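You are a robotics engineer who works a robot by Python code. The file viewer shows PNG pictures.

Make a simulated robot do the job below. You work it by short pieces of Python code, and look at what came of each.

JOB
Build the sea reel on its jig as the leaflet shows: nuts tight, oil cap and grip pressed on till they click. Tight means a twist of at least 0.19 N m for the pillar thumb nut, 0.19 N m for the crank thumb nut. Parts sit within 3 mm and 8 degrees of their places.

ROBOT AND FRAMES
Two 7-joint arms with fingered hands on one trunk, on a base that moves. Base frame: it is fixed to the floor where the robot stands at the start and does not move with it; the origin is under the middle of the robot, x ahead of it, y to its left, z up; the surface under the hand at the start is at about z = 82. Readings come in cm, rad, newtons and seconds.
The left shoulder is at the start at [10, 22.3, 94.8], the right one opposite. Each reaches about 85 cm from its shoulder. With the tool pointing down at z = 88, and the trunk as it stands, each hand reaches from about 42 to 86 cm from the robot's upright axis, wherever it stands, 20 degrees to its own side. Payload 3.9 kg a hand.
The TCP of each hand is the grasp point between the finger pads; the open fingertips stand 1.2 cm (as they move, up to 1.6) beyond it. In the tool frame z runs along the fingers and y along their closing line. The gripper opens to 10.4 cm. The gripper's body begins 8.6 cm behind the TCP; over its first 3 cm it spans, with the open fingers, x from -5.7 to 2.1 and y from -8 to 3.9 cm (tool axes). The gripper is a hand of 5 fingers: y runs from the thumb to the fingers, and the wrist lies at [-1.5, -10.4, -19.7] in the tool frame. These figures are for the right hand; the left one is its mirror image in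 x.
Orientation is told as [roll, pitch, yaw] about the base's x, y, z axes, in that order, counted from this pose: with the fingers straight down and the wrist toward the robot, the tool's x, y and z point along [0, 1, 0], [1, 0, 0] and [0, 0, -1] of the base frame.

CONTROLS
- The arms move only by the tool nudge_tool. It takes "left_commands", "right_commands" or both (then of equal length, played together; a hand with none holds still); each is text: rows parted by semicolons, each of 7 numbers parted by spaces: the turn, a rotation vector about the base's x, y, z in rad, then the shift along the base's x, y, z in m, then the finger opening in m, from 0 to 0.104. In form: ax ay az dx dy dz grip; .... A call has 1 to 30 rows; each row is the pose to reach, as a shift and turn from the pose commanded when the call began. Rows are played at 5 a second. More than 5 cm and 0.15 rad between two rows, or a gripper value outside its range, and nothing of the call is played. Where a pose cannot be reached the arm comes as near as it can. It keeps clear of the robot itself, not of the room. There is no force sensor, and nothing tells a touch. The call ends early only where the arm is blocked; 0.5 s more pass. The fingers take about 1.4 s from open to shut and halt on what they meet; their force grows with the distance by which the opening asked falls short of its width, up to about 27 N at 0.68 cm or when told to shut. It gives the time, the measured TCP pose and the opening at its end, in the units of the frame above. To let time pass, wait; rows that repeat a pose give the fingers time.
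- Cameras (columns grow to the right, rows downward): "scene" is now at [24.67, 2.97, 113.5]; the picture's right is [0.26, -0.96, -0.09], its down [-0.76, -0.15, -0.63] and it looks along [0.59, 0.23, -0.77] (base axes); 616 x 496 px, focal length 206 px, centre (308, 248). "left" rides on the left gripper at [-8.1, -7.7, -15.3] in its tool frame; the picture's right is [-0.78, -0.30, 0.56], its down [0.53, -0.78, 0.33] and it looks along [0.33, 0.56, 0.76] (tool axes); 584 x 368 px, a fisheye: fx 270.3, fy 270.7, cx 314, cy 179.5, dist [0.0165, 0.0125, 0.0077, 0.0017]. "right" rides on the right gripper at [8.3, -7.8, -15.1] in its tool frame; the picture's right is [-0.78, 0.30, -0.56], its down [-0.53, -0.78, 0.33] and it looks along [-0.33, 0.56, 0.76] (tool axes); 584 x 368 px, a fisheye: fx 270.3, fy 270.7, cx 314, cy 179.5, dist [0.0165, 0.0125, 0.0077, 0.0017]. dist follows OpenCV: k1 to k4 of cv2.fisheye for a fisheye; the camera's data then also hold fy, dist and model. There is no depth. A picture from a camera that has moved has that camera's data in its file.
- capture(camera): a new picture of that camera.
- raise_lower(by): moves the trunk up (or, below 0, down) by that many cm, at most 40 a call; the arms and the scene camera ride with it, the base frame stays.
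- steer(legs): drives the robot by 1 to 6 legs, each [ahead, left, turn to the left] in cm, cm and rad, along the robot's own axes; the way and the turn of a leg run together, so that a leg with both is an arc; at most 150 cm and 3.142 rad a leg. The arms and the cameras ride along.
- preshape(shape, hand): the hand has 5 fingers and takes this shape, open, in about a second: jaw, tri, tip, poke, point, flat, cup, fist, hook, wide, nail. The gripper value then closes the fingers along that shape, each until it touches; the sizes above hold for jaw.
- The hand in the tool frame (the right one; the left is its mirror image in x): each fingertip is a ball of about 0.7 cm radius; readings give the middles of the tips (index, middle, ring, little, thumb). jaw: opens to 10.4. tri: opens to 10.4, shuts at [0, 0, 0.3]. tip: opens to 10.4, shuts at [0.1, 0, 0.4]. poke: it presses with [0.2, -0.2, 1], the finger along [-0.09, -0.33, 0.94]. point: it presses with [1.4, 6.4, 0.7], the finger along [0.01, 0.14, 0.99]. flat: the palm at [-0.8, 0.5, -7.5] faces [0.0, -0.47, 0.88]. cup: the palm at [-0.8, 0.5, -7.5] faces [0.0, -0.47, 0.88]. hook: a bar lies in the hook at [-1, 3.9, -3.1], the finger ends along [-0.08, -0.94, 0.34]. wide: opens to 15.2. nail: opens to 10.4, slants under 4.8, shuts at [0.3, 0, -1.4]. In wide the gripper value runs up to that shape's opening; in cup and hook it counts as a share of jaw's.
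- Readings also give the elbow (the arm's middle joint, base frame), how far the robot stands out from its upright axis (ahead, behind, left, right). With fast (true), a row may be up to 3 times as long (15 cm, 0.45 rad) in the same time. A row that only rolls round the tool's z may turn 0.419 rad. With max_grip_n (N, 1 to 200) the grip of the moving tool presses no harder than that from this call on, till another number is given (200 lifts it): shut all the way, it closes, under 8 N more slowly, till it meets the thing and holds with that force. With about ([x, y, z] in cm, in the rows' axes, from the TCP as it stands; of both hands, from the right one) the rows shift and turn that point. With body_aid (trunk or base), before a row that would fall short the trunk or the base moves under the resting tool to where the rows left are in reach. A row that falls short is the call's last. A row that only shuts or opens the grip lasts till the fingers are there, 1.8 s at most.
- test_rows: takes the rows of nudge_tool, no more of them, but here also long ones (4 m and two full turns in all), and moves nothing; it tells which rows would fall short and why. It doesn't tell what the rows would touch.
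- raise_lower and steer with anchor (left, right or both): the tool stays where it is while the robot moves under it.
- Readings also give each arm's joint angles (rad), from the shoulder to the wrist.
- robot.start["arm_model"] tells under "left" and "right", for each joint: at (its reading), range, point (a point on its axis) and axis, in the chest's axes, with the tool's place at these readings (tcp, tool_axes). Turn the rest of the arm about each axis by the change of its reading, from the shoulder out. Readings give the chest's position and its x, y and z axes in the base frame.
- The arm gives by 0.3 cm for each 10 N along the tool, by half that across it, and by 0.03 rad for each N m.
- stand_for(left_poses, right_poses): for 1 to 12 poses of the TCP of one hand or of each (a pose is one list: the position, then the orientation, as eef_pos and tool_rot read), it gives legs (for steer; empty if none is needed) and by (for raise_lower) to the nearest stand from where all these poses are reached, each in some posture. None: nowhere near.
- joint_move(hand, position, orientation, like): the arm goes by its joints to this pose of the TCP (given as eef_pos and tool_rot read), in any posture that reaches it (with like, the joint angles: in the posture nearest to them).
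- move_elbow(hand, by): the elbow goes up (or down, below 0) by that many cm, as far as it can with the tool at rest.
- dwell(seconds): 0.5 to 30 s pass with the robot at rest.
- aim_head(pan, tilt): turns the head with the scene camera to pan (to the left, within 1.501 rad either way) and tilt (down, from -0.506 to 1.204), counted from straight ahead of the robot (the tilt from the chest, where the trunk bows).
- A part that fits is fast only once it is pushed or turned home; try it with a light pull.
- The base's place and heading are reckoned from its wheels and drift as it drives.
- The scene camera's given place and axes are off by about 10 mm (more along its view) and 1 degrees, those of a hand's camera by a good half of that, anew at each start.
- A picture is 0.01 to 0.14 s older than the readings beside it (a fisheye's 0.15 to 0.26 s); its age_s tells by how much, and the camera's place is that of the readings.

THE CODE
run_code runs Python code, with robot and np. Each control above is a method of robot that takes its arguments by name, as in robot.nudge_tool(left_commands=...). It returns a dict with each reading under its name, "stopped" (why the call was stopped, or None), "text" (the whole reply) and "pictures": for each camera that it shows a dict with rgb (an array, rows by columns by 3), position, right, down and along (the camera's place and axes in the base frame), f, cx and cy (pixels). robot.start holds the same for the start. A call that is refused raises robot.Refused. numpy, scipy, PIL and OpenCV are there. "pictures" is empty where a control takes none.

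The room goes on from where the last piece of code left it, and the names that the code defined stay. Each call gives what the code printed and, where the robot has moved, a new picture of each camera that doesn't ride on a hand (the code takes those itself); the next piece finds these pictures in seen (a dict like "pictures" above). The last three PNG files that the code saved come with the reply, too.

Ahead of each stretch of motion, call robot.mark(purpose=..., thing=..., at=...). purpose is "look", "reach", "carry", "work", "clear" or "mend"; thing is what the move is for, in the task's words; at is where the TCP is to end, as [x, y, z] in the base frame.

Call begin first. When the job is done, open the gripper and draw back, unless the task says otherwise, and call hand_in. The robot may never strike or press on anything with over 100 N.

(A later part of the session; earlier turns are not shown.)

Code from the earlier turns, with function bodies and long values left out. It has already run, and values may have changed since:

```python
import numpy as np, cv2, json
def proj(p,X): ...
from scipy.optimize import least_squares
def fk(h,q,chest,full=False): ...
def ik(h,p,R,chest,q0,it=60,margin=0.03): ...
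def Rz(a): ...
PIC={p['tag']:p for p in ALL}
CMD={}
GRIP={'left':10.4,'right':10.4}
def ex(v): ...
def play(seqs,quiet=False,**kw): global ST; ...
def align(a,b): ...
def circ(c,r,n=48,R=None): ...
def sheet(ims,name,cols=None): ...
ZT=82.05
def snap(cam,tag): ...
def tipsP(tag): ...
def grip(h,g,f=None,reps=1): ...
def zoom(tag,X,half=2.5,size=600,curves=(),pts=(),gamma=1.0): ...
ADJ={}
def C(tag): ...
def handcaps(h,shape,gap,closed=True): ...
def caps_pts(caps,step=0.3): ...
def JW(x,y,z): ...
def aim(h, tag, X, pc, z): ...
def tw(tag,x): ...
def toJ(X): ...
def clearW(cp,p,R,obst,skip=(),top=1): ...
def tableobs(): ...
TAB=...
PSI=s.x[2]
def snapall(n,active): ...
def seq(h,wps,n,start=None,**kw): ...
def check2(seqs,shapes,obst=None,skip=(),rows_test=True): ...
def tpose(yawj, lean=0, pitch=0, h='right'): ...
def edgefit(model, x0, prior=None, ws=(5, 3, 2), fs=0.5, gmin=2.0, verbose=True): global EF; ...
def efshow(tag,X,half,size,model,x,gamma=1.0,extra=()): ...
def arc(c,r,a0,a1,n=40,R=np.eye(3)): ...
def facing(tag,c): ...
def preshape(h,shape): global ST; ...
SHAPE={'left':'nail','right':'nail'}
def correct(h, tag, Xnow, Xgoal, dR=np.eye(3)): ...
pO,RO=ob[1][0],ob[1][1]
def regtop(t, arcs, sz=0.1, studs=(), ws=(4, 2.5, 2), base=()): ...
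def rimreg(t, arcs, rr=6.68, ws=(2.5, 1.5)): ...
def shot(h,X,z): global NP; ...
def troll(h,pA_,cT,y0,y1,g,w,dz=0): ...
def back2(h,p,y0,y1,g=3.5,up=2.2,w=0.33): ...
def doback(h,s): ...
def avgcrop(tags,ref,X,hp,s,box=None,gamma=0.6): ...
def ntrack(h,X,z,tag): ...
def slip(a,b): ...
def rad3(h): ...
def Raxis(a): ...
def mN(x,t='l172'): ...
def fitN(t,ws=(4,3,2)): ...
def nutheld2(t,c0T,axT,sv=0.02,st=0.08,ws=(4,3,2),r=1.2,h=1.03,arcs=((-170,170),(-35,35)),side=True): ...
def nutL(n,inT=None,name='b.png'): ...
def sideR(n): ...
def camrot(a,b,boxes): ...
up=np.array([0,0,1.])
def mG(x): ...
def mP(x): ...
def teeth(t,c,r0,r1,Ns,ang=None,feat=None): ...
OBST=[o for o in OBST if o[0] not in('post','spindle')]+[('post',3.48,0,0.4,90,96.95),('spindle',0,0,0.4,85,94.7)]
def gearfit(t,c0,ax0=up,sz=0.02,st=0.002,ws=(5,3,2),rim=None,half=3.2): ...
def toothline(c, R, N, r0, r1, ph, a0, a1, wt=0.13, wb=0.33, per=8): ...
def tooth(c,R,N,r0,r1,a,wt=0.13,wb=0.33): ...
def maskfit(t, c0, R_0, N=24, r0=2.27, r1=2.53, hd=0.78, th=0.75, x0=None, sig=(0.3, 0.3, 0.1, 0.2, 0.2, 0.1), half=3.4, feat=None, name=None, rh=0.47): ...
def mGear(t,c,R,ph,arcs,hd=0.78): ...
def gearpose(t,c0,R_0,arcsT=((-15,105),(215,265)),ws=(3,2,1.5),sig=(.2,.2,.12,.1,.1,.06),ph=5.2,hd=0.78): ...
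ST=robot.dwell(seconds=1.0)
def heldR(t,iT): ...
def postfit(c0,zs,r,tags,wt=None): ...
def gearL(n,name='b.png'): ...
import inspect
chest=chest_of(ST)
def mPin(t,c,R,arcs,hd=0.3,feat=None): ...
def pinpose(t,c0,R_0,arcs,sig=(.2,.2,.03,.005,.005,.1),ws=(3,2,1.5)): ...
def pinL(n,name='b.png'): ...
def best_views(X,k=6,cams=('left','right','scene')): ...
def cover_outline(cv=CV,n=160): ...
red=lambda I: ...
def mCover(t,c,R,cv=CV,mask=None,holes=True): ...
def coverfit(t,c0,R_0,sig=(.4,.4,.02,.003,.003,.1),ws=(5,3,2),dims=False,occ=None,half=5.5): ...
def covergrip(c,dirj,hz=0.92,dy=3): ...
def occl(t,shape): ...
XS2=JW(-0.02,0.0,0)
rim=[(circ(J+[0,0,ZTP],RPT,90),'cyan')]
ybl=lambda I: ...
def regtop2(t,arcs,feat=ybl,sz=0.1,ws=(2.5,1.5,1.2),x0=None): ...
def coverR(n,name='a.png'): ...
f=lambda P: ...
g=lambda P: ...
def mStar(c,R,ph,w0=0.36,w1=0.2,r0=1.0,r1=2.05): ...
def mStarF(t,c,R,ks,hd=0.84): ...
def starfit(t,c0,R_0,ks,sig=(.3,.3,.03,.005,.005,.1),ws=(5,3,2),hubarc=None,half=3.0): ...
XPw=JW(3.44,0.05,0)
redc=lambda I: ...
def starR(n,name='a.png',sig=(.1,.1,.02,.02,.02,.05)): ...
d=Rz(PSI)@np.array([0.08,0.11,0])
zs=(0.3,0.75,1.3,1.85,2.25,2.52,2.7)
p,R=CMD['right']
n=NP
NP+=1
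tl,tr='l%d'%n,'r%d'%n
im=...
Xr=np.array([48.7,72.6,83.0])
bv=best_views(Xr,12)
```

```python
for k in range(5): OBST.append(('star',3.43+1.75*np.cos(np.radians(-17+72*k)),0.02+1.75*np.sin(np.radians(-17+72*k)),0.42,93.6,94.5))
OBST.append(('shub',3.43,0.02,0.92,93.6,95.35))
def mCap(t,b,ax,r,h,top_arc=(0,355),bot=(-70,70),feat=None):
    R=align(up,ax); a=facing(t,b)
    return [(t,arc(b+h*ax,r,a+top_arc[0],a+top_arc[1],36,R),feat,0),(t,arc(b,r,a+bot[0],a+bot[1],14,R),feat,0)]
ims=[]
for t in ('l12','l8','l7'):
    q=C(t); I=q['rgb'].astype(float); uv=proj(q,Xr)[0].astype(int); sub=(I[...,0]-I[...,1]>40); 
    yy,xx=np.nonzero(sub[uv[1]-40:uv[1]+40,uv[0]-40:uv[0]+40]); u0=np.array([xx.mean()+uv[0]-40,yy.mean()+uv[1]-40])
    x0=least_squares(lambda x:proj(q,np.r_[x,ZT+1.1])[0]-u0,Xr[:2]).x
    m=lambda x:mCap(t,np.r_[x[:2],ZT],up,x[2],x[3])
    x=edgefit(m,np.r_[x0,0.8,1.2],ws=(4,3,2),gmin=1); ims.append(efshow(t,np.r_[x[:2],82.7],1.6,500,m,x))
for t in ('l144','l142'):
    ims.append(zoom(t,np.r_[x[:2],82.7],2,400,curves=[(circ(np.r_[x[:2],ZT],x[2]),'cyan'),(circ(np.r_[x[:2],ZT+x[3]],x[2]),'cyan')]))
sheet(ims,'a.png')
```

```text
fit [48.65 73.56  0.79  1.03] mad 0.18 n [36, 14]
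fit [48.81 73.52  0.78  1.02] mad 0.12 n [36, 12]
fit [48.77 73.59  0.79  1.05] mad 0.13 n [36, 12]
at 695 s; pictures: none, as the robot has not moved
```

View /workdir/runs/start0/a.png

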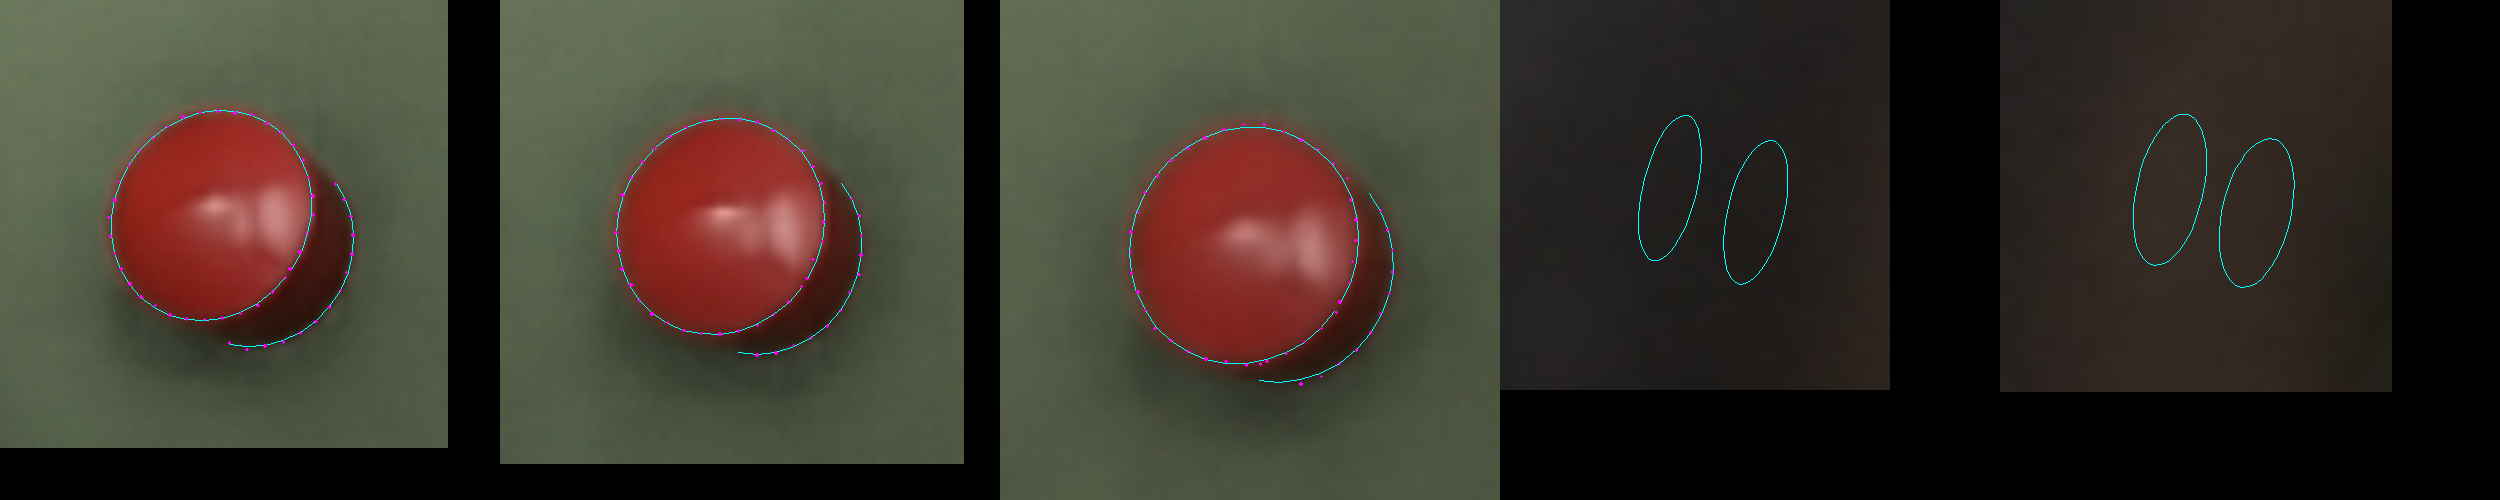

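```python
for k in range(22): TAB['leaf%d'%k]=((60.0,58+2*k),1.2,120)
TAB['red']=((48.75,73.5),0.8,83.35)
for yaw in (-100,-105,-110,-115,-120):
    R=tpose(yaw,0,h='left'); p=XS2+[0,0,93.57+0.88]-R@np.array([0,0.1,0.38])
    print(yaw,[clearW(caps_pts(handcaps('left','tri',g,cl),0.3),p,R,OBST,skip=('top','cov','spindle','gear','pinion'),top=2) for g,cl in ((1.0,True),(2.3,False))])
print(clearW(caps_pts(handcaps('left','tri',10.4,False),0.3),*CMD['left'],OBST+tableobs(),top=3))
cR=np.array([48.75,73.5,ZT]); RRp=tpose(-85,0,h='left'); pRp=cR+[0,0,0.88]-RRp@np.array([0,0.1,0.38])
pl,Rl=CMD['left']; p,R=CMD['right']
sL=seq('left',[(pl+[2,9,1.5],None,7),(pRp+[-0.5,-4,6],RRp,2.6),(pRp+[0,0,2.0],RRp,2.4)],None,start=(pl,Rl,10.4),v=3.5,blend=3)
pO2=pO+[0,0,1.5]
sR=seq('right',[(p+[0.5,-3,1.5],None,2.7),(pO2+[-1,-1,6],RO,2.7),(pO2,RO,2.7)],len(sL),v=3.5,blend=2.5)
check2({'left':sL,'right':sR},{'left':('tri',4,False),'right':('tri',2.7,False)},skip=('red',))
q=ST['left_joint angles']
for r_ in sL[::3]+[sL[-1]]:
    q,e=ik('left',r_[0],r_[1],chest,q,it=100); print(round(e,2),q,r_[0],fk('left',q,chest,True)[2][3])
```

```text
-100 [[(0.14, 'star', 'mtip'), (0.9, 'star', 'ttip')], [(0.65, 'star', 'mtip'), (0.87, 'star', 'ttip')]]
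-105 [[(0.27, 'star', 'mtip'), (0.77, 'star', 'ttip')], [(0.69, 'star', 'ttip'), (0.8, 'star', 'mtip')]]
-110 [[(0.39, 'star', 'mtip'), (0.65, 'star', 'ttip')], [(0.51, 'star', 'ttip'), (0.94, 'star', 'mtip')]]
-115 [[(0.51, 'star', 'mtip'), (0.52, 'star', 'ttip')], [(0.34, 'star', 'ttip'), (1.08, 'star', 'mtip')]]
-120 [[(0.41, 'star', 'ttip'), (0.63, 'star', 'mtip')], [(0.16, 'star', 'ttip'), (1.18, 'star', 'ttip')]]
[(4.4, 'top', 'itip'), (4.75, 'blade', 'itip'), (5.22, 'table', 'ttip')]
11 rows {'left': (2.12, 'rack3', 'itip', 9), 'right': (1.48, 'post', 'itip', 0), 'both': (9.6, 0)}
every row is in reach
0.0 [ 2.05  1.37 -2.03  2.11  2.47 -0.56 -0.83] [42.4  49.26 91.2 ] [  9.19  80.67 108.6 ]
0.0 [ 2.04  1.37 -1.97  1.81  2.57 -0.9  -1.04] [44.59 58.24 91.92] [  9.09  80.68 108.64]
0.0 [ 2.05  1.2  -1.97  1.49  2.45 -1.23 -1.26] [47.01 65.82 90.18] [ 14.32  79.63 110.39]
0.01 [ 1.96  1.09 -1.99  1.21  2.41 -1.36 -1.53] [48.61 72.7  86.2 ] [ 17.8   78.57 110.  ]
0.0 [ 1.94  1.08 -1.99  1.16  2.42 -1.36 -1.57] [48.73 73.6  85.31] [ 18.16  78.47 109.63]
at 695 s; pictures: scene
```

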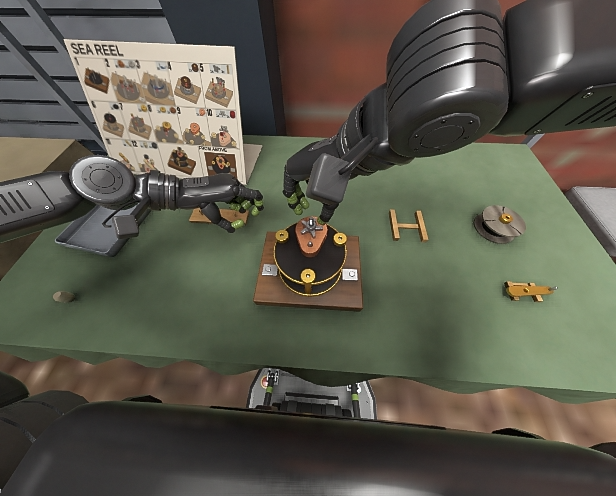

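```python
qs=C('s%d'%n)
def bp(q,u,v,z): return least_squares(lambda x:proj(q,np.r_[x,z])[0]-[u,v],[50,60]).x
e0,e1=bp(qs,246,183,ZT),bp(qs,113,172,ZT); print(e0,e1,bp(qs,179,202,82.8))
for k in range(22): TAB['leaf%d'%k]=(tuple(e0+(e1-e0)*k/21+[1.0,0]),1.2,120)
check2({'left':sL,'right':sR},{'left':('tri',4,False),'right':('tri',2.7,False)},skip=('red','rack3','rack2'),rows_test=False)
cp=caps_pts(handcaps('left','tri',3,False),0.5)
lf=[o for o in tableobs() if o[0].startswith('leaf')]
cl=min(clearW(cp,r_[0],r_[1],lf)[0] for r_ in sL+[(pRp,RRp)]); print(cl)
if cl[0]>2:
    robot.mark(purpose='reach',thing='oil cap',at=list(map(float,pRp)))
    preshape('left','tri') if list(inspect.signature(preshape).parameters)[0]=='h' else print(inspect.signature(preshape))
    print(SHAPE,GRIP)
```

```text
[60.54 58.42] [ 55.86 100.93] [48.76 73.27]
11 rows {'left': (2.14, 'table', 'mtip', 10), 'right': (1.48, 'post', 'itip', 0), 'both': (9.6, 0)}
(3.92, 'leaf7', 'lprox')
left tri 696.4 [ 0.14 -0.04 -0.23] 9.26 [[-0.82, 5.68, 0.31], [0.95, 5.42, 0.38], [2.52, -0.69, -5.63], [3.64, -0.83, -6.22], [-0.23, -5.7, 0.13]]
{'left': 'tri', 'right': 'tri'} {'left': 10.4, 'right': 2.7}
at 696 s; pictures: scene
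```

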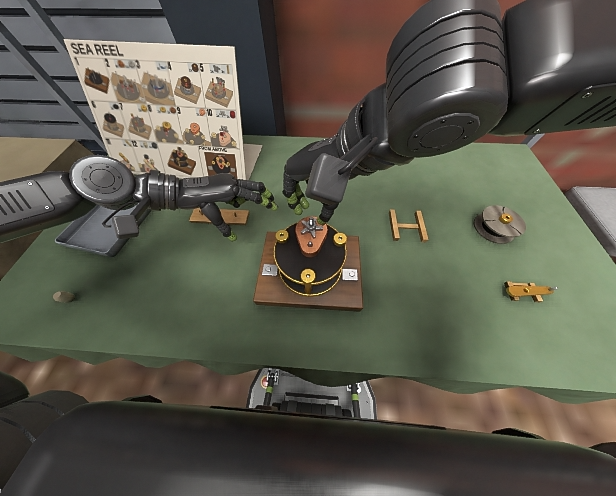

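```python
pl,Rl=CMD['left']
sL=seq('left',[(pl+[2,9,2.0],None,6),(pRp+[-0.5,-4,6],RRp,2.6),(pRp+[0,0,2.0],RRp,2.4)],12,v=3.5,blend=3)
sR=seq('right',[(p+[0.5,-3,1.5],None,2.7),(pO2+[-1,-1,6],RO,2.7),(pO2,RO,2.7)],12,v=3.5,blend=2.5)
check2({'left':sL,'right':sR},{'left':('tri',8,False),'right':('tri',2.7,False)},skip=('red',),rows_test=False)
play({'left':sL,'right':sR})
snapall(NP,'left'); n=NP; NP+=1; t='l%d'%n
def redblob(t,X,z,w=40):
    q=C(t); I=q['rgb'].astype(float); uv=proj(q,X)[0].astype(int); sub=(I[...,0]-I[...,1]>45)&(I[...,0]>2.0*I[...,1])
    yy,xx=np.nonzero(sub[uv[1]-w:uv[1]+w,uv[0]-w:uv[0]+w]); u0=np.array([xx.mean()+uv[0]-w,yy.mean()+uv[1]-w])
    return np.r_[least_squares(lambda x:proj(q,np.r_[x,z])[0]-u0,X[:2]).x,z]
def capfit(t,b0,ax0=up,sig=(.3,.3,.02,.003,.003),top_arc=(0,355),bot=(-70,20),ws=(4,3,2),half=2.2):
    m=lambda x:mCap(t,b0+x[:3]+1.03*(ax0-ex(np.r_[x[3:5],0])@ax0),ex(np.r_[x[3:5],0])@ax0,0.79,1.03,top_arc,bot)
    x=edgefit(m,np.zeros(5),prior=lambda x:x/np.array(sig),ws=ws,gmin=1)
    ax=ex(np.r_[x[3:5],0])@ax0; b=b0+x[:3]+1.03*(ax0-ax); pm,Rm=PIC[t]['tool']; iT=(Rm.T@(b-pm-ADJ.get(t,0)),Rm.T@ax)
    print(t,'cap bottom',b,toJ(b),'in tool',iT[0],np.round(iT[1],3),'axis jig',np.round(Rz(-PSI)@ax,3))
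    return b,ax,iT,efshow(t,b+0.6*up,half,700,m,x)
b0=redblob(t,cR+up,ZT+1.05); print(b0)
b,ax,iT,im=capfit(t,np.r_[b0[:2],ZT]); sheet([im,zoom('r%d'%n,JW(1.5,0,94.5),4.5,800)],'b.png')
```

```text
12 rows {'left': (1.17, 'rack3', 'itip', 10), 'right': (1.48, 'post', 'itip', 0), 'both': (8.7, 0)}
left t=701.9 pos [48.78 73.57 85.31] err [ 0.05 -0.03 -0.  ] rerr [-0.17 -0.04 -0.12] gap 2.63
right t=701.9 pos [46.51 22.   89.75] err [-0.12 -0.04 -0.12] rerr [-0.15  0.33  0.12] gap 2.62
[48.57 73.69 83.1 ]
fit [ 0.19 -0.07  0.   -0.    0.  ] mad 0.16 n [36, 14]
l237 cap bottom [48.76 73.62 82.05] [[17.87 37.72 82.05]] in tool [-0.   -0.02  3.24] [-0.  0. -1.] axis jig [0. 0. 1.]
at 702 s; pictures: scene, b.png
```

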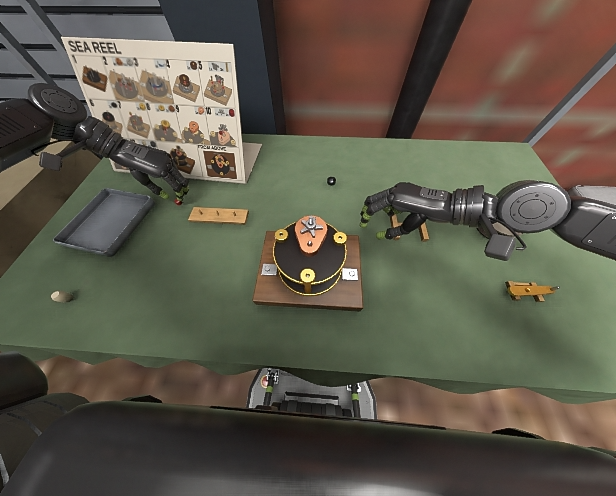

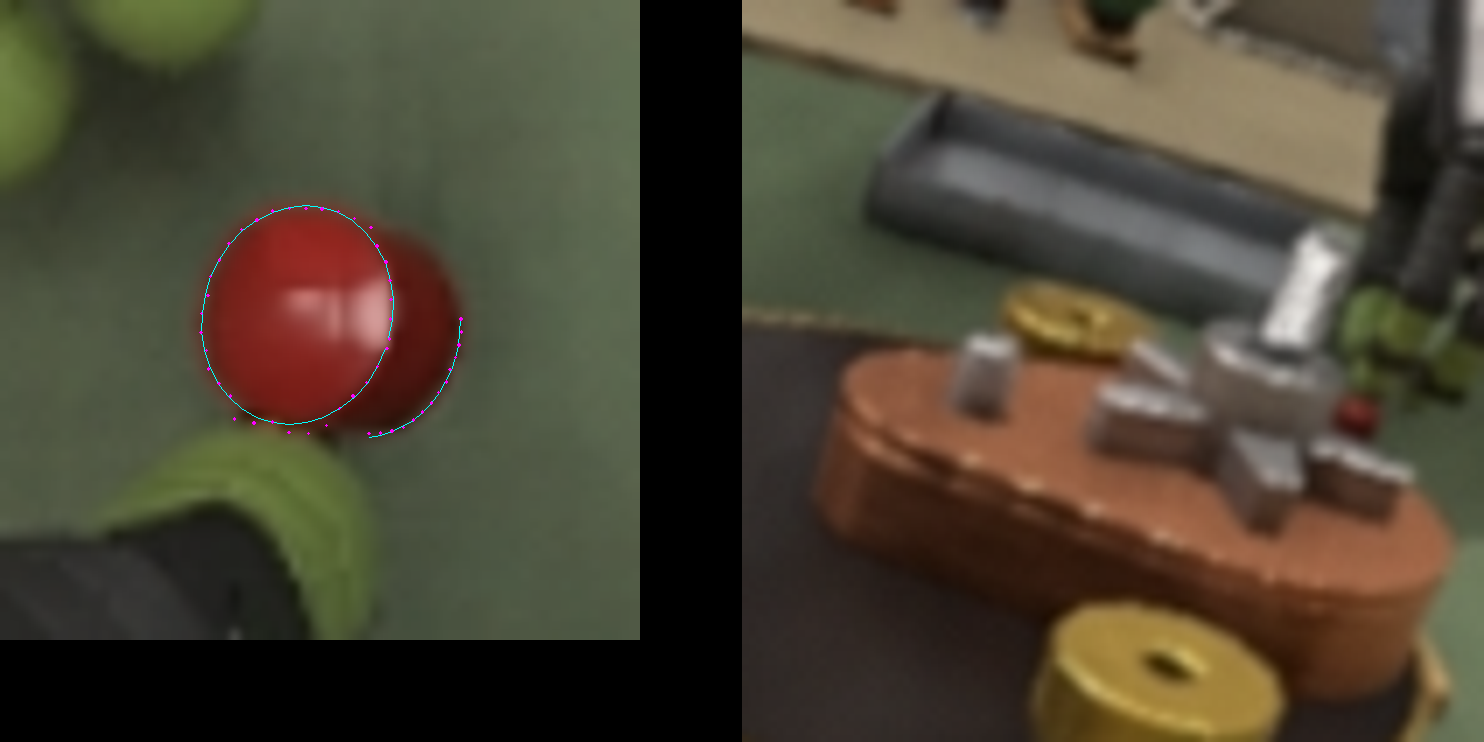

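```python
p,R=CMD['left']; pg=aim('left',t,b,[0,0.0,0.38],ZT+1.17); print(pg-p)
play({'left':[(p+(pg-p)*np.array([a,a,b_]),R,2.3) for a,b_ in ((0.7,0.4),(1,0.75),(1,0.93),(1,1))]},max_grip_n=7)
snap('left','l%d'%NP); t='l%d'%NP; NP+=1
b,ax,iT,im0=capfit(t,b,top_arc=(-20,280),bot=(-20,50)); print(tipsP(t)[[0,1,4]])
sheet([im0],'a.png')
```

```text
[-0.01  0.01 -2.07]
left t=703.2 pos [48.8  73.48 83.15] err [ 0.08 -0.13 -0.09] rerr [-0.17 -0.04 -0.12] gap 2.38
fit [ 0.   -0.06 -0.   -0.    0.  ] mad 0.17 n [36, 14]
l238 cap bottom [48.76 73.55 82.05] [[17.86 37.65 82.05]] in tool [-0.01 -0.07  1.13] [-0.  0. -1.] axis jig [0. 0. 1.]
[[48.51 71.49 82.78]
 [50.04 71.88 82.77]
 [48.3  75.37 82.84]]
at 703 s; pictures: scene, a.png
```

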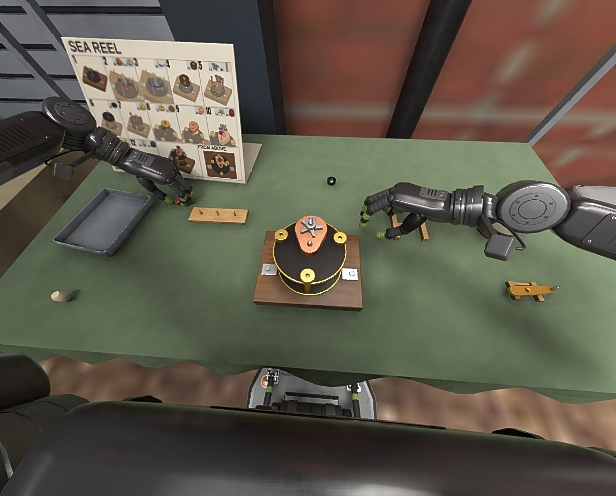

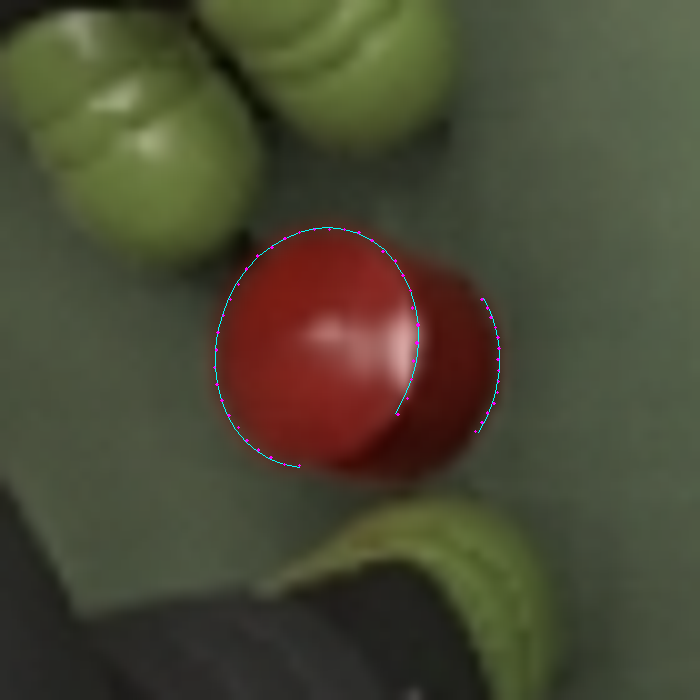

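```python
p,R=CMD['left']; p=p+[0,0,0.05]
play({'left':[(p,R,1.7)]},max_grip_n=7,quiet=True)
grip('left',0.0,7,3)
robot.mark(purpose='carry',thing='oil cap',at=list(map(float,p+[0,0,2.0])))
play({'left':[(p+[0,0,z],R,0.0) for z in (0.4,1.1,2.0)]},max_grip_n=7)
snap('left','l%d'%NP); t='l%d'%NP; NP+=1
def heldA(t,iT): return tw(t,iT[0]),PIC[t]['tool'][1]@iT[1]
b0,a0=heldA(t,(iT[0]+[0,0,0.08],iT[1]))
b,ax,iT,im=capfit(t,b0,a0,sig=(.2,.2,.08,.06,.06),top_arc=(-20,270),bot=(-10,50)); print(ST['left_fingertips'])
sheet([im],'b.png')
```

```text
left t=705.2 pos [48.78 73.53 83.16] err [ 0.06 -0.08 -0.13] rerr [-0.17 -0.04 -0.12] gap 1.43
tips [-0.88, 1.43, 0.3] [-0.14, -0.95, 0.17]
left t=706.2 pos [48.72 73.61 85.2 ] err [ 0.    0.   -0.09] rerr [-0.17 -0.04 -0.12] gap 1.38
fit [ 0.07 -0.36  0.05 -0.01  0.03] mad 0.24 n [35, 14]
l239 cap bottom [48.79 73.23 84.06] [[17.84 37.32 84.06]] in tool [-0.06  0.3   1.16] [ 0.04 -0.   -1.  ] axis jig [0.03 0.01 1.  ]
[[-0.88, 1.43, 0.3], [0.77, 1.4, 0.31], [2.65, -0.44, -6.56], [3.67, -0.59, -7.12], [-0.14, -0.95, 0.17]]
at 706 s; pictures: scene, b.png
```

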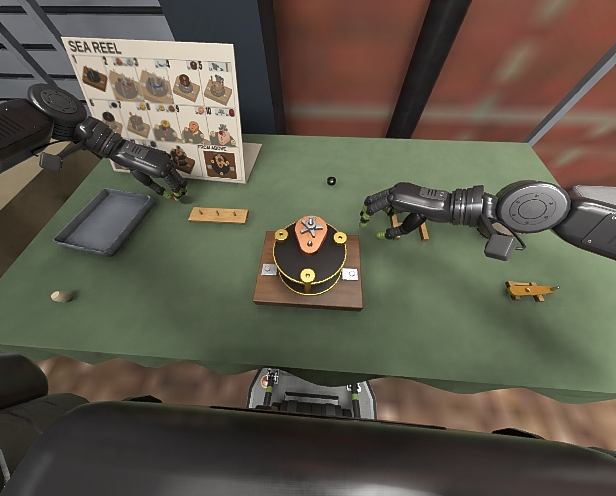

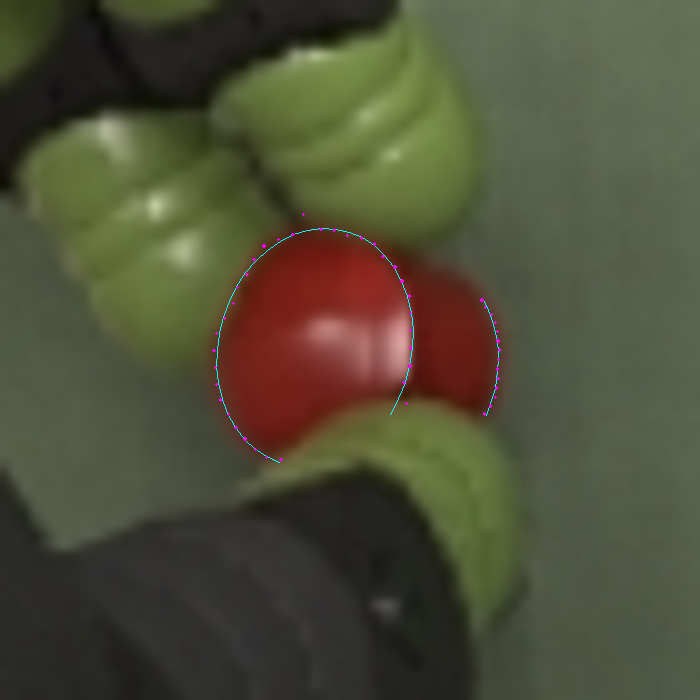

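```python
TAB.pop('red'); OBST[:]=[o if o[0]!='spindle' else ('spindle',0,0,0.4,85,94.55) for o in OBST]
inK=(np.array([-0.07,0.3,1.17]),np.array([0.02,0,-1.0])/np.hypot(0.02,1))
p,R=CMD['left']; Rh=tpose(-110,0,h='left'); Rh=align(Rh@inK[1],up)@Rh
ph_=XS2+[0,0,95.15]-Rh@inK[0]
s=seq('left',[(p+[-0.5,-2,4],None,0),(np.array([41,52,95.5]),tpose(-100,0,h='left'),0),(ph_+Rz(PSI)@[-0.8,6,1.8],Rh,0),(ph_+Rz(PSI)@[-0.1,1,1.3],Rh,0),(ph_,Rh,0)],None,v=3.2,w=0.125,blend=2.5)
check2({'left':s},{'left':('tri',1.3,True),'right':('tri',2.7,False)})
robot.mark(purpose='carry',thing='oil cap',at=list(map(float,ph_-[0,0,1.55])))
play({'left':s},max_grip_n=7)
snapall(NP,'left'); n=NP; NP+=1
tl,tr,ts='l%d'%n,'r%d'%n,'s%d'%n; print(ST['left_fingertips'])
sheet([zoom(tl,JW(0,0,94),9,800,curves=rim),zoom(tr,JW(0,0,95),3.5,700),zoom(ts,JW(0,0,95),3.5,600)],'a.png')
```

```text
16 rows {'left': (0.94, 'spindle', 'itip', 15), 'right': (99,), 'both': (10.2, 15)}
every row is in reach
left t=710.5 pos [37.35 33.72 96.3 ] err [ 0.   -0.06 -0.02] rerr [ 0.17 -0.03 -0.21] gap 1.33
[[-0.86, 1.33, 0.31], [0.88, 1.29, 0.28], [2.57, -0.4, -6.59], [3.67, -0.59, -7.12], [-0.14, -0.95, 0.17]]
at 710 s; pictures: scene
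```

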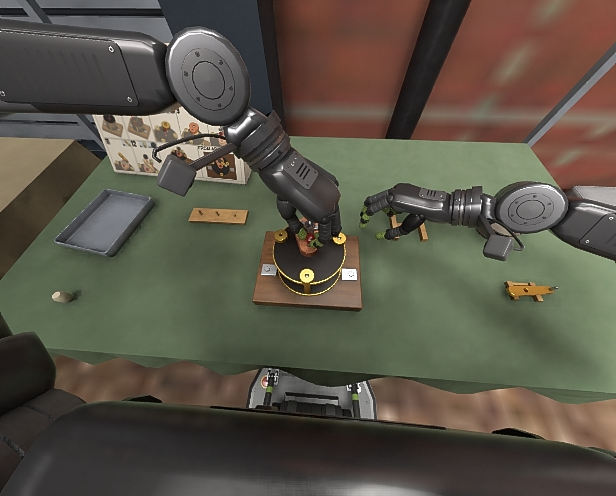

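View /workdir/runs/start0/a.png

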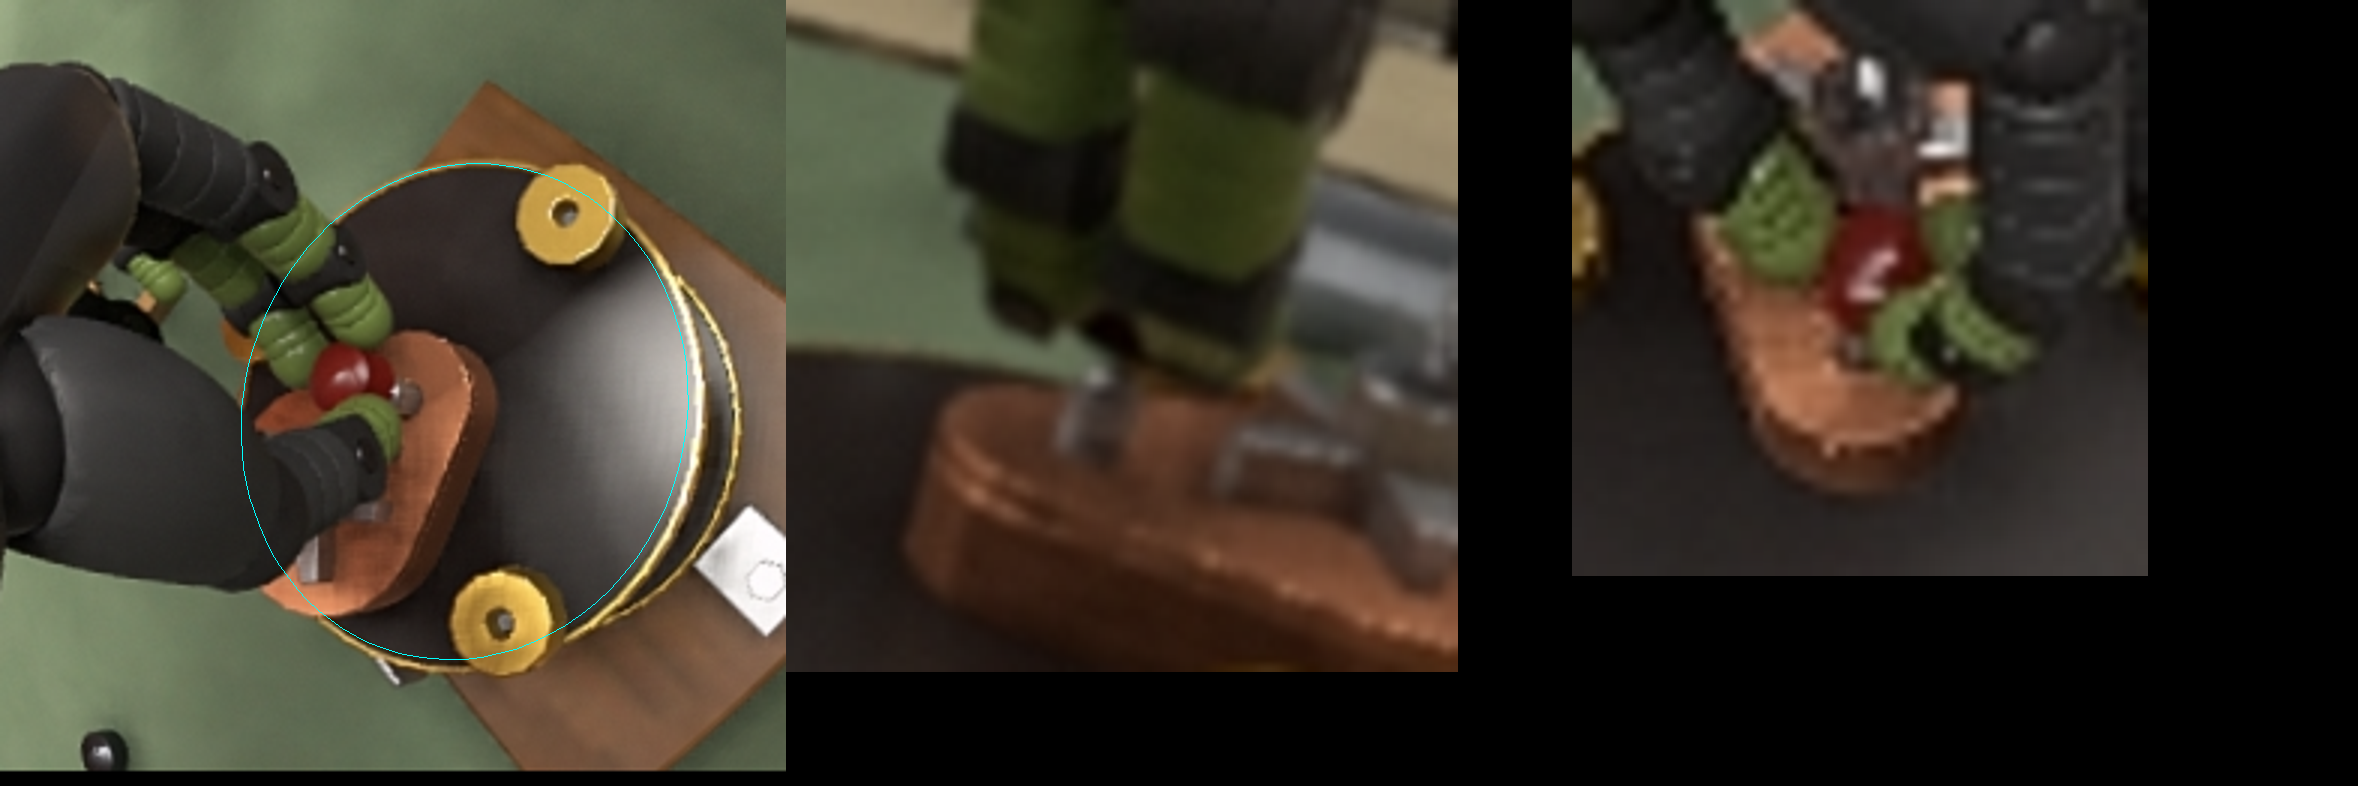

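```python
def capL(n,name='b.png',sig=(.15,.15,.03,.05,.05)):
    tl,tr,ts='l%d'%n,'r%d'%n,'s%d'%n
    im0=regtop2(tl,[(88,160),(198,232),(32,50)],feat=redc,ws=(4,2.5,1.5)); regtop(tr,[(-160,-90),(-50,-25)]); rimreg(ts,[(90,165),(195,265)])
    b,ax,iT,im=capfit(tl,*heldA(tl,inK),sig=sig,top_arc=(-20,270),bot=(-5,55),ws=(3,2,1.5))
    R=align(up,ax)
    cv=[(circ(XS2+[0,0,93.57],0.46),'yellow'),(circ(XS2+[0,0,94.5],0.3),'yellow'),(circ(b,0.79,30,R),'cyan'),(circ(b+1.03*ax,0.79,30,R),'cyan')]
    sheet([im,zoom(tl,XS2+[0,0,94.5],2.2,650,curves=cv[:2]),zoom(tr,XS2+[0,0,94.6],2.2,600,curves=cv,gamma=0.7),zoom(ts,XS2+[0,0,94.8],2.2,450,curves=cv)],name); return b,ax,iT
b,ax,iT=capL(n)
```

```text
fit [ 0.08 -0.23 -0.09] mad 0.19 n [28, 12, 7]
fit [-0.01 -0.07  0.01] mad 0.12 n [28, 10]
fit [-0.03 -0.04  6.51] mad 0.13 n [25, 23]
fit [ 0.06 -0.03  0.01  0.03  0.01] mad 0.26 n [34, 14]
l240 cap bottom [37.42 33.15 95.06] [[ 0.09 -0.37 95.06]] in tool [-0.03  0.29  1.16] [ 0.04  0.03 -1.  ] axis jig [ 0.01 -0.03  1.  ]
at 710 s; pictures: none, as the robot has not moved
```

View /workdir/runs/start0/b.png

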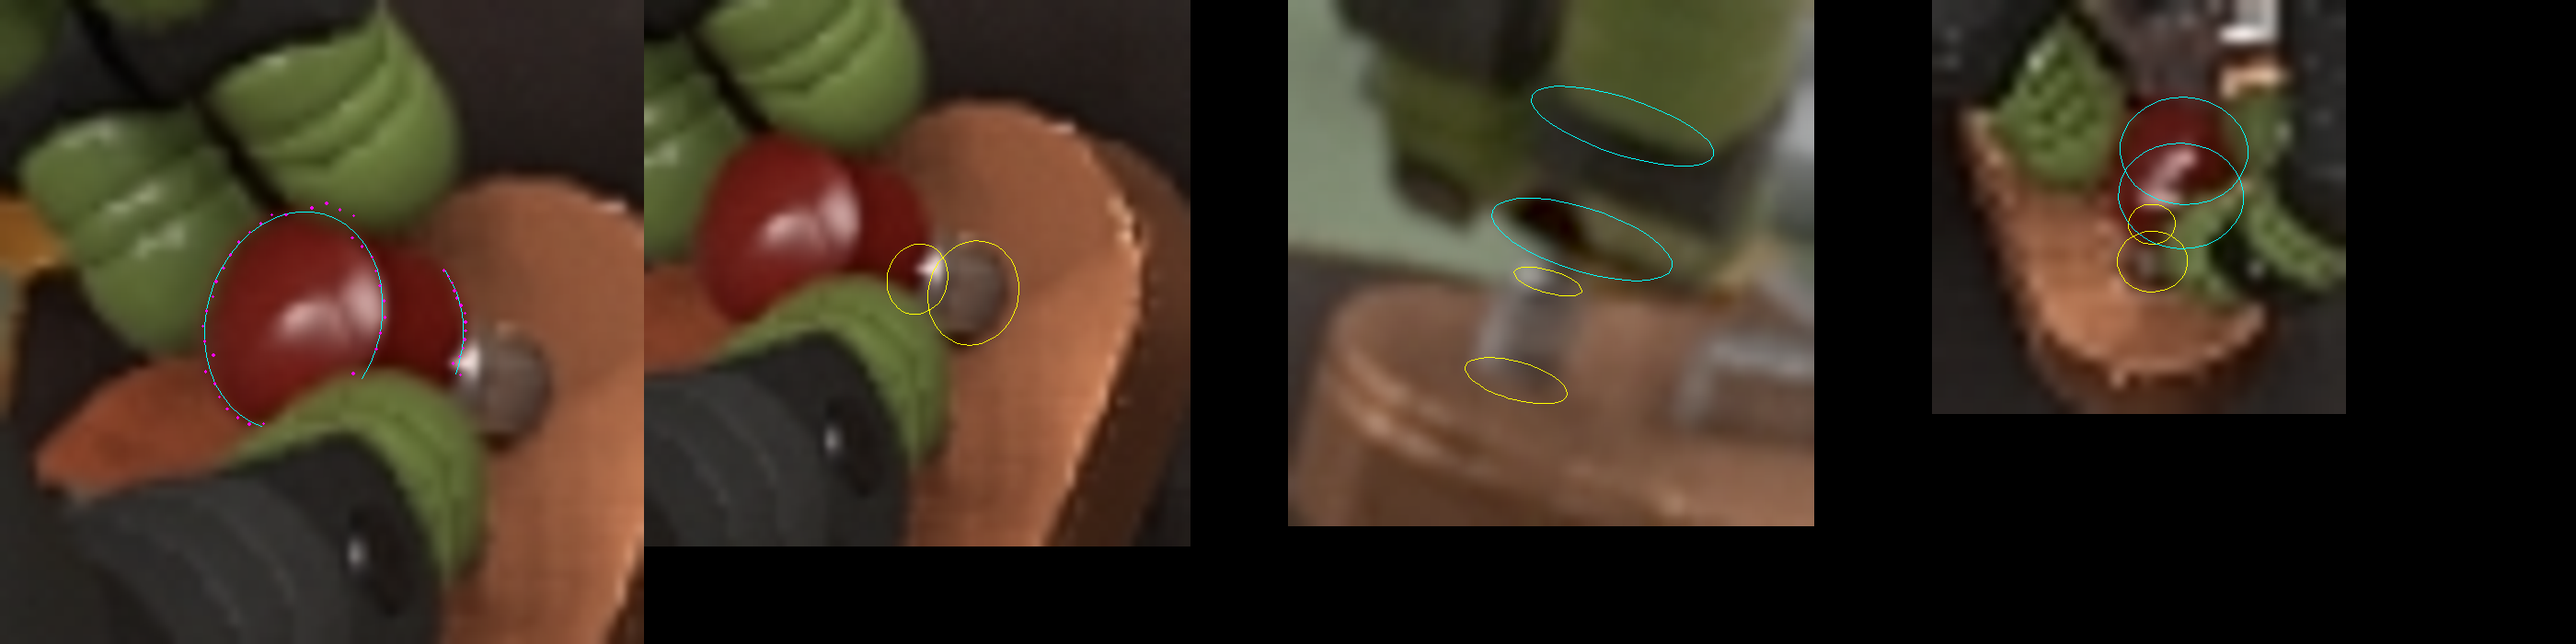

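```python
p,R=CMD['left']
dR=align(ax,up)
pg,Rg_=correct('left','l%d'%n,b,JW(0.0,-0.03,94.82),dR); print(pg-p)
play({'left':[(p+(pg-p)*np.array([0.7,0.7,0.4]),Rg_,0.0),(pg,Rg_,0.0)]},max_grip_n=7)
inK=(iT[0],iT[1])
snapall(NP,'left'); n=NP; NP+=1
b,ax,iT=capL(n,'a.png',sig=(.15,.15,.02,.03,.03))
```

```text
[-0.16  0.35 -0.25]
left t=711.2 pos [37.27 34.08 96.09] err [ 0.08 -0.05  0.01] rerr [-0.01 -0.17 -0.19] gap 1.33
fit [ 0.02 -0.12 -0.12] mad 0.13 n [28, 12, 7]
fit [-0.04 -0.04  0.04] mad 0.08 n [28, 10]
fit [-0.07 -0.    6.52] mad 0.14 n [25, 23]
fit [ 0.01  0.02  0.   -0.01  0.  ] mad 0.19 n [33, 14]
l241 cap bottom [37.27 33.58 94.82] [[ 0.02  0.08 94.82]] in tool [-0.02  0.27  1.16] [ 0.04  0.02 -1.  ] axis jig [0.   0.01 1.  ]
at 711 s; pictures: scene
```

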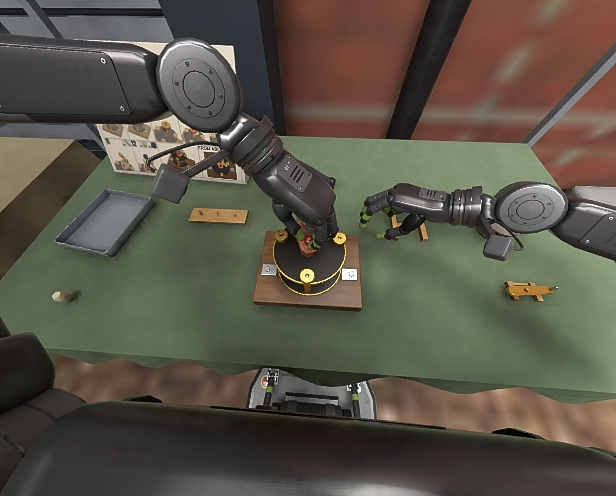

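View /workdir/runs/start0/a.png

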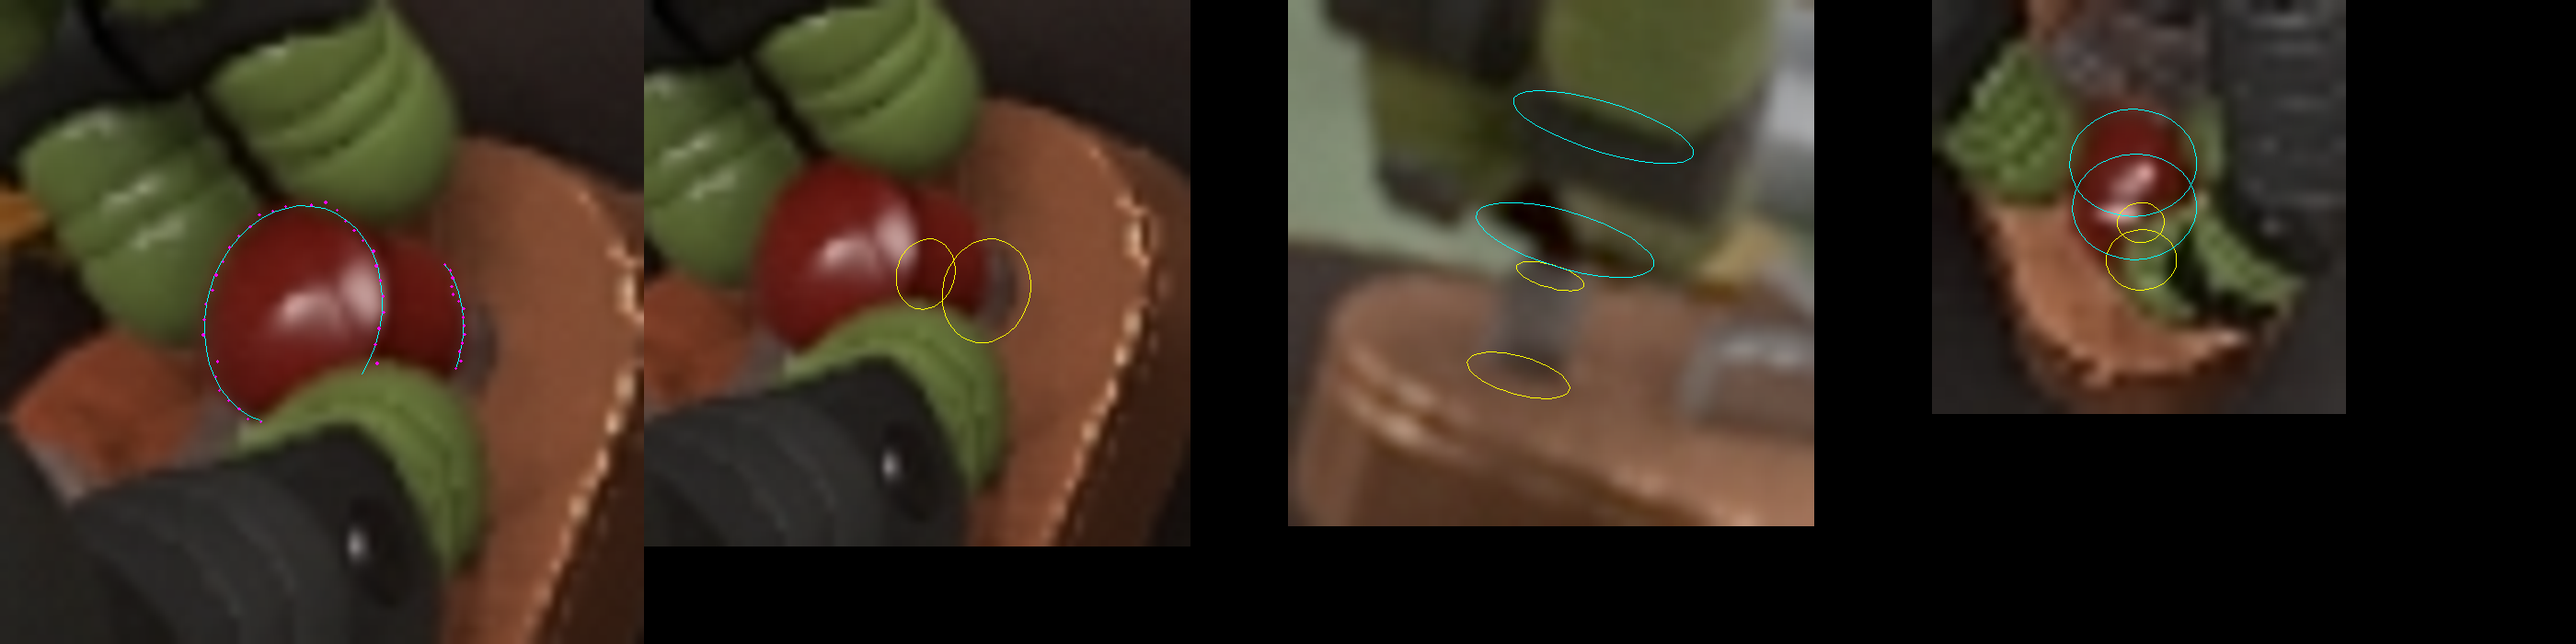

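```python
p,R=CMD['left']; d=Rz(PSI)@np.array([-0.01,-0.09,0])
play({'left':[(p+d+[0,0,-z],R,0.0) for z in (0.1,0.25,0.4,0.55,0.7)]},max_grip_n=7)
snapall(NP,'left'); n=NP; NP+=1
b,ax,iT=capL(n,'b.png',sig=(.15,.15,.1,.05,.05))
```

```text
left t=712.7 pos [37.35 33.9  95.36] err [ 0.16 -0.14 -0.02] rerr [-0.01 -0.17 -0.19] gap 1.33
fit [-0.07 -0.09 -0.04] mad 0.19 n [28, 12, 7]
fit [-0.02 -0.09  0.01] mad 0.09 n [28, 10]
fit [-0.05 -0.05  6.52] mad 0.12 n [25, 23]
fit [-0.02  0.03  0.07 -0.01  0.01] mad 0.28 n [34, 14]
l242 cap bottom [37.24 33.5  94.26] [[-0.03  0.01 94.26]] in tool [-0.06  0.27  1.09] [ 0.05  0.02 -1.  ] axis jig [0.01 0.01 1.  ]
at 713 s; pictures: scene
```

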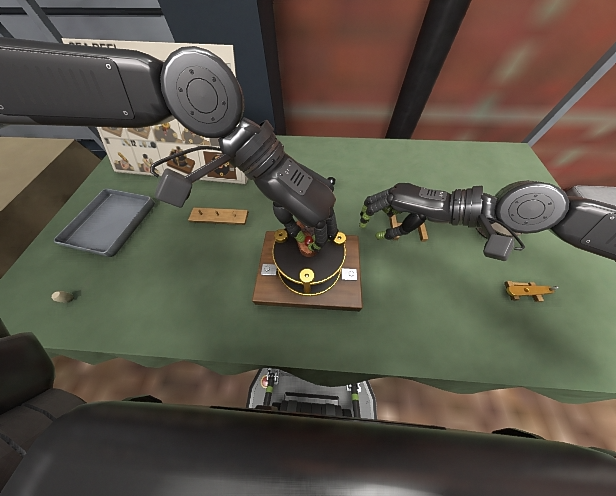

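View /workdir/runs/start0/b.png

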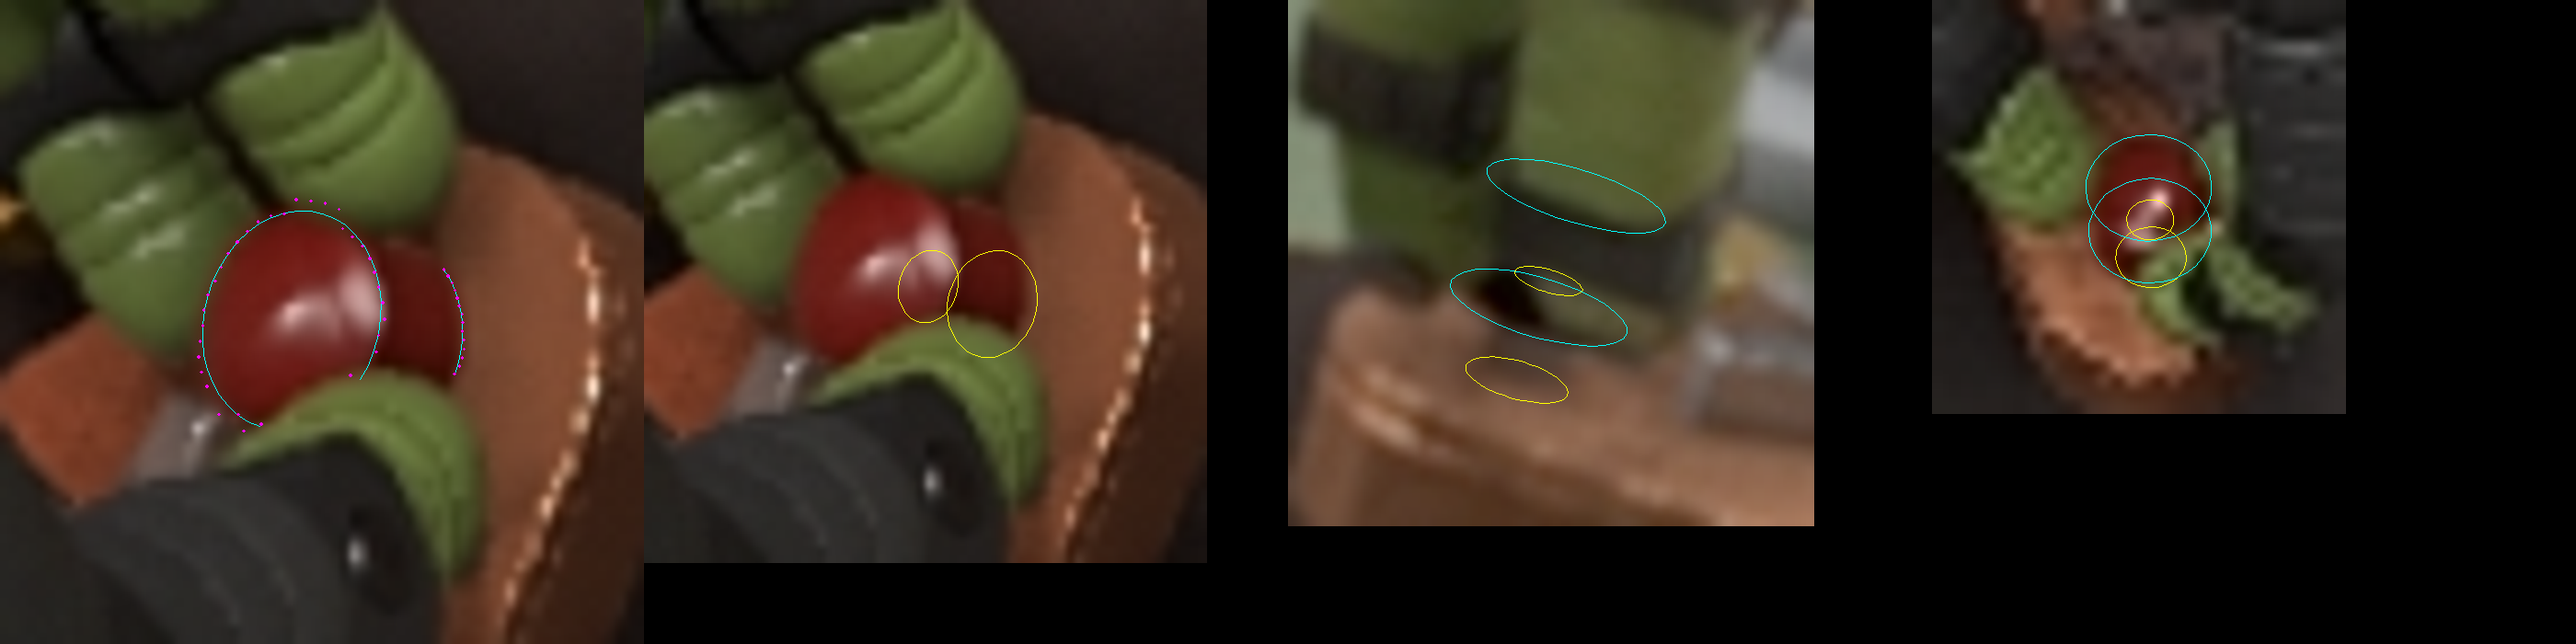

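```python
p,R=CMD['left']
robot.mark(purpose='work',thing='oil cap',at=list(map(float,p-[0,0,0.8])))
play({'left':[(p+[0,0,-z],R,0.0) for z in (0.05,0.2,0.35,0.5,0.65,0.8)]},max_grip_n=14)
snapall(NP,'left'); n=NP; NP+=1; print(ST['left_fingertips'])
b,ax,iT=capL(n,'a.png',sig=(.1,.1,.15,.03,.03))
```

```text
left t=714.2 pos [37.32 33.91 94.99] err [ 0.13 -0.13  0.41] rerr [-0.1  -0.39 -0.13] gap 1.33
[[-0.86, 1.33, 0.31], [0.88, 1.29, 0.28], [2.57, -0.4, -6.59], [3.67, -0.59, -7.12], [-0.14, -0.87, 0.18]]
fit [-0.01 -0.11 -0.16] mad 0.23 n [28, 12, 7]
fit [-0.01 -0.06  0.01] mad 0.12 n [28, 10]
fit [-0.04 -0.03  6.52] mad 0.16 n [25, 23]
fit [-0.03  0.    0.17 -0.    0.02] mad 0.32 n [35, 14]
l243 cap bottom [37.26 33.48 93.88] [[-0.01 -0.02 93.88]] in tool [-0.08  0.31  0.99] [ 0.06  0.02 -1.  ] axis jig [0.02 0.   1.  ]
at 714 s; pictures: scene
```

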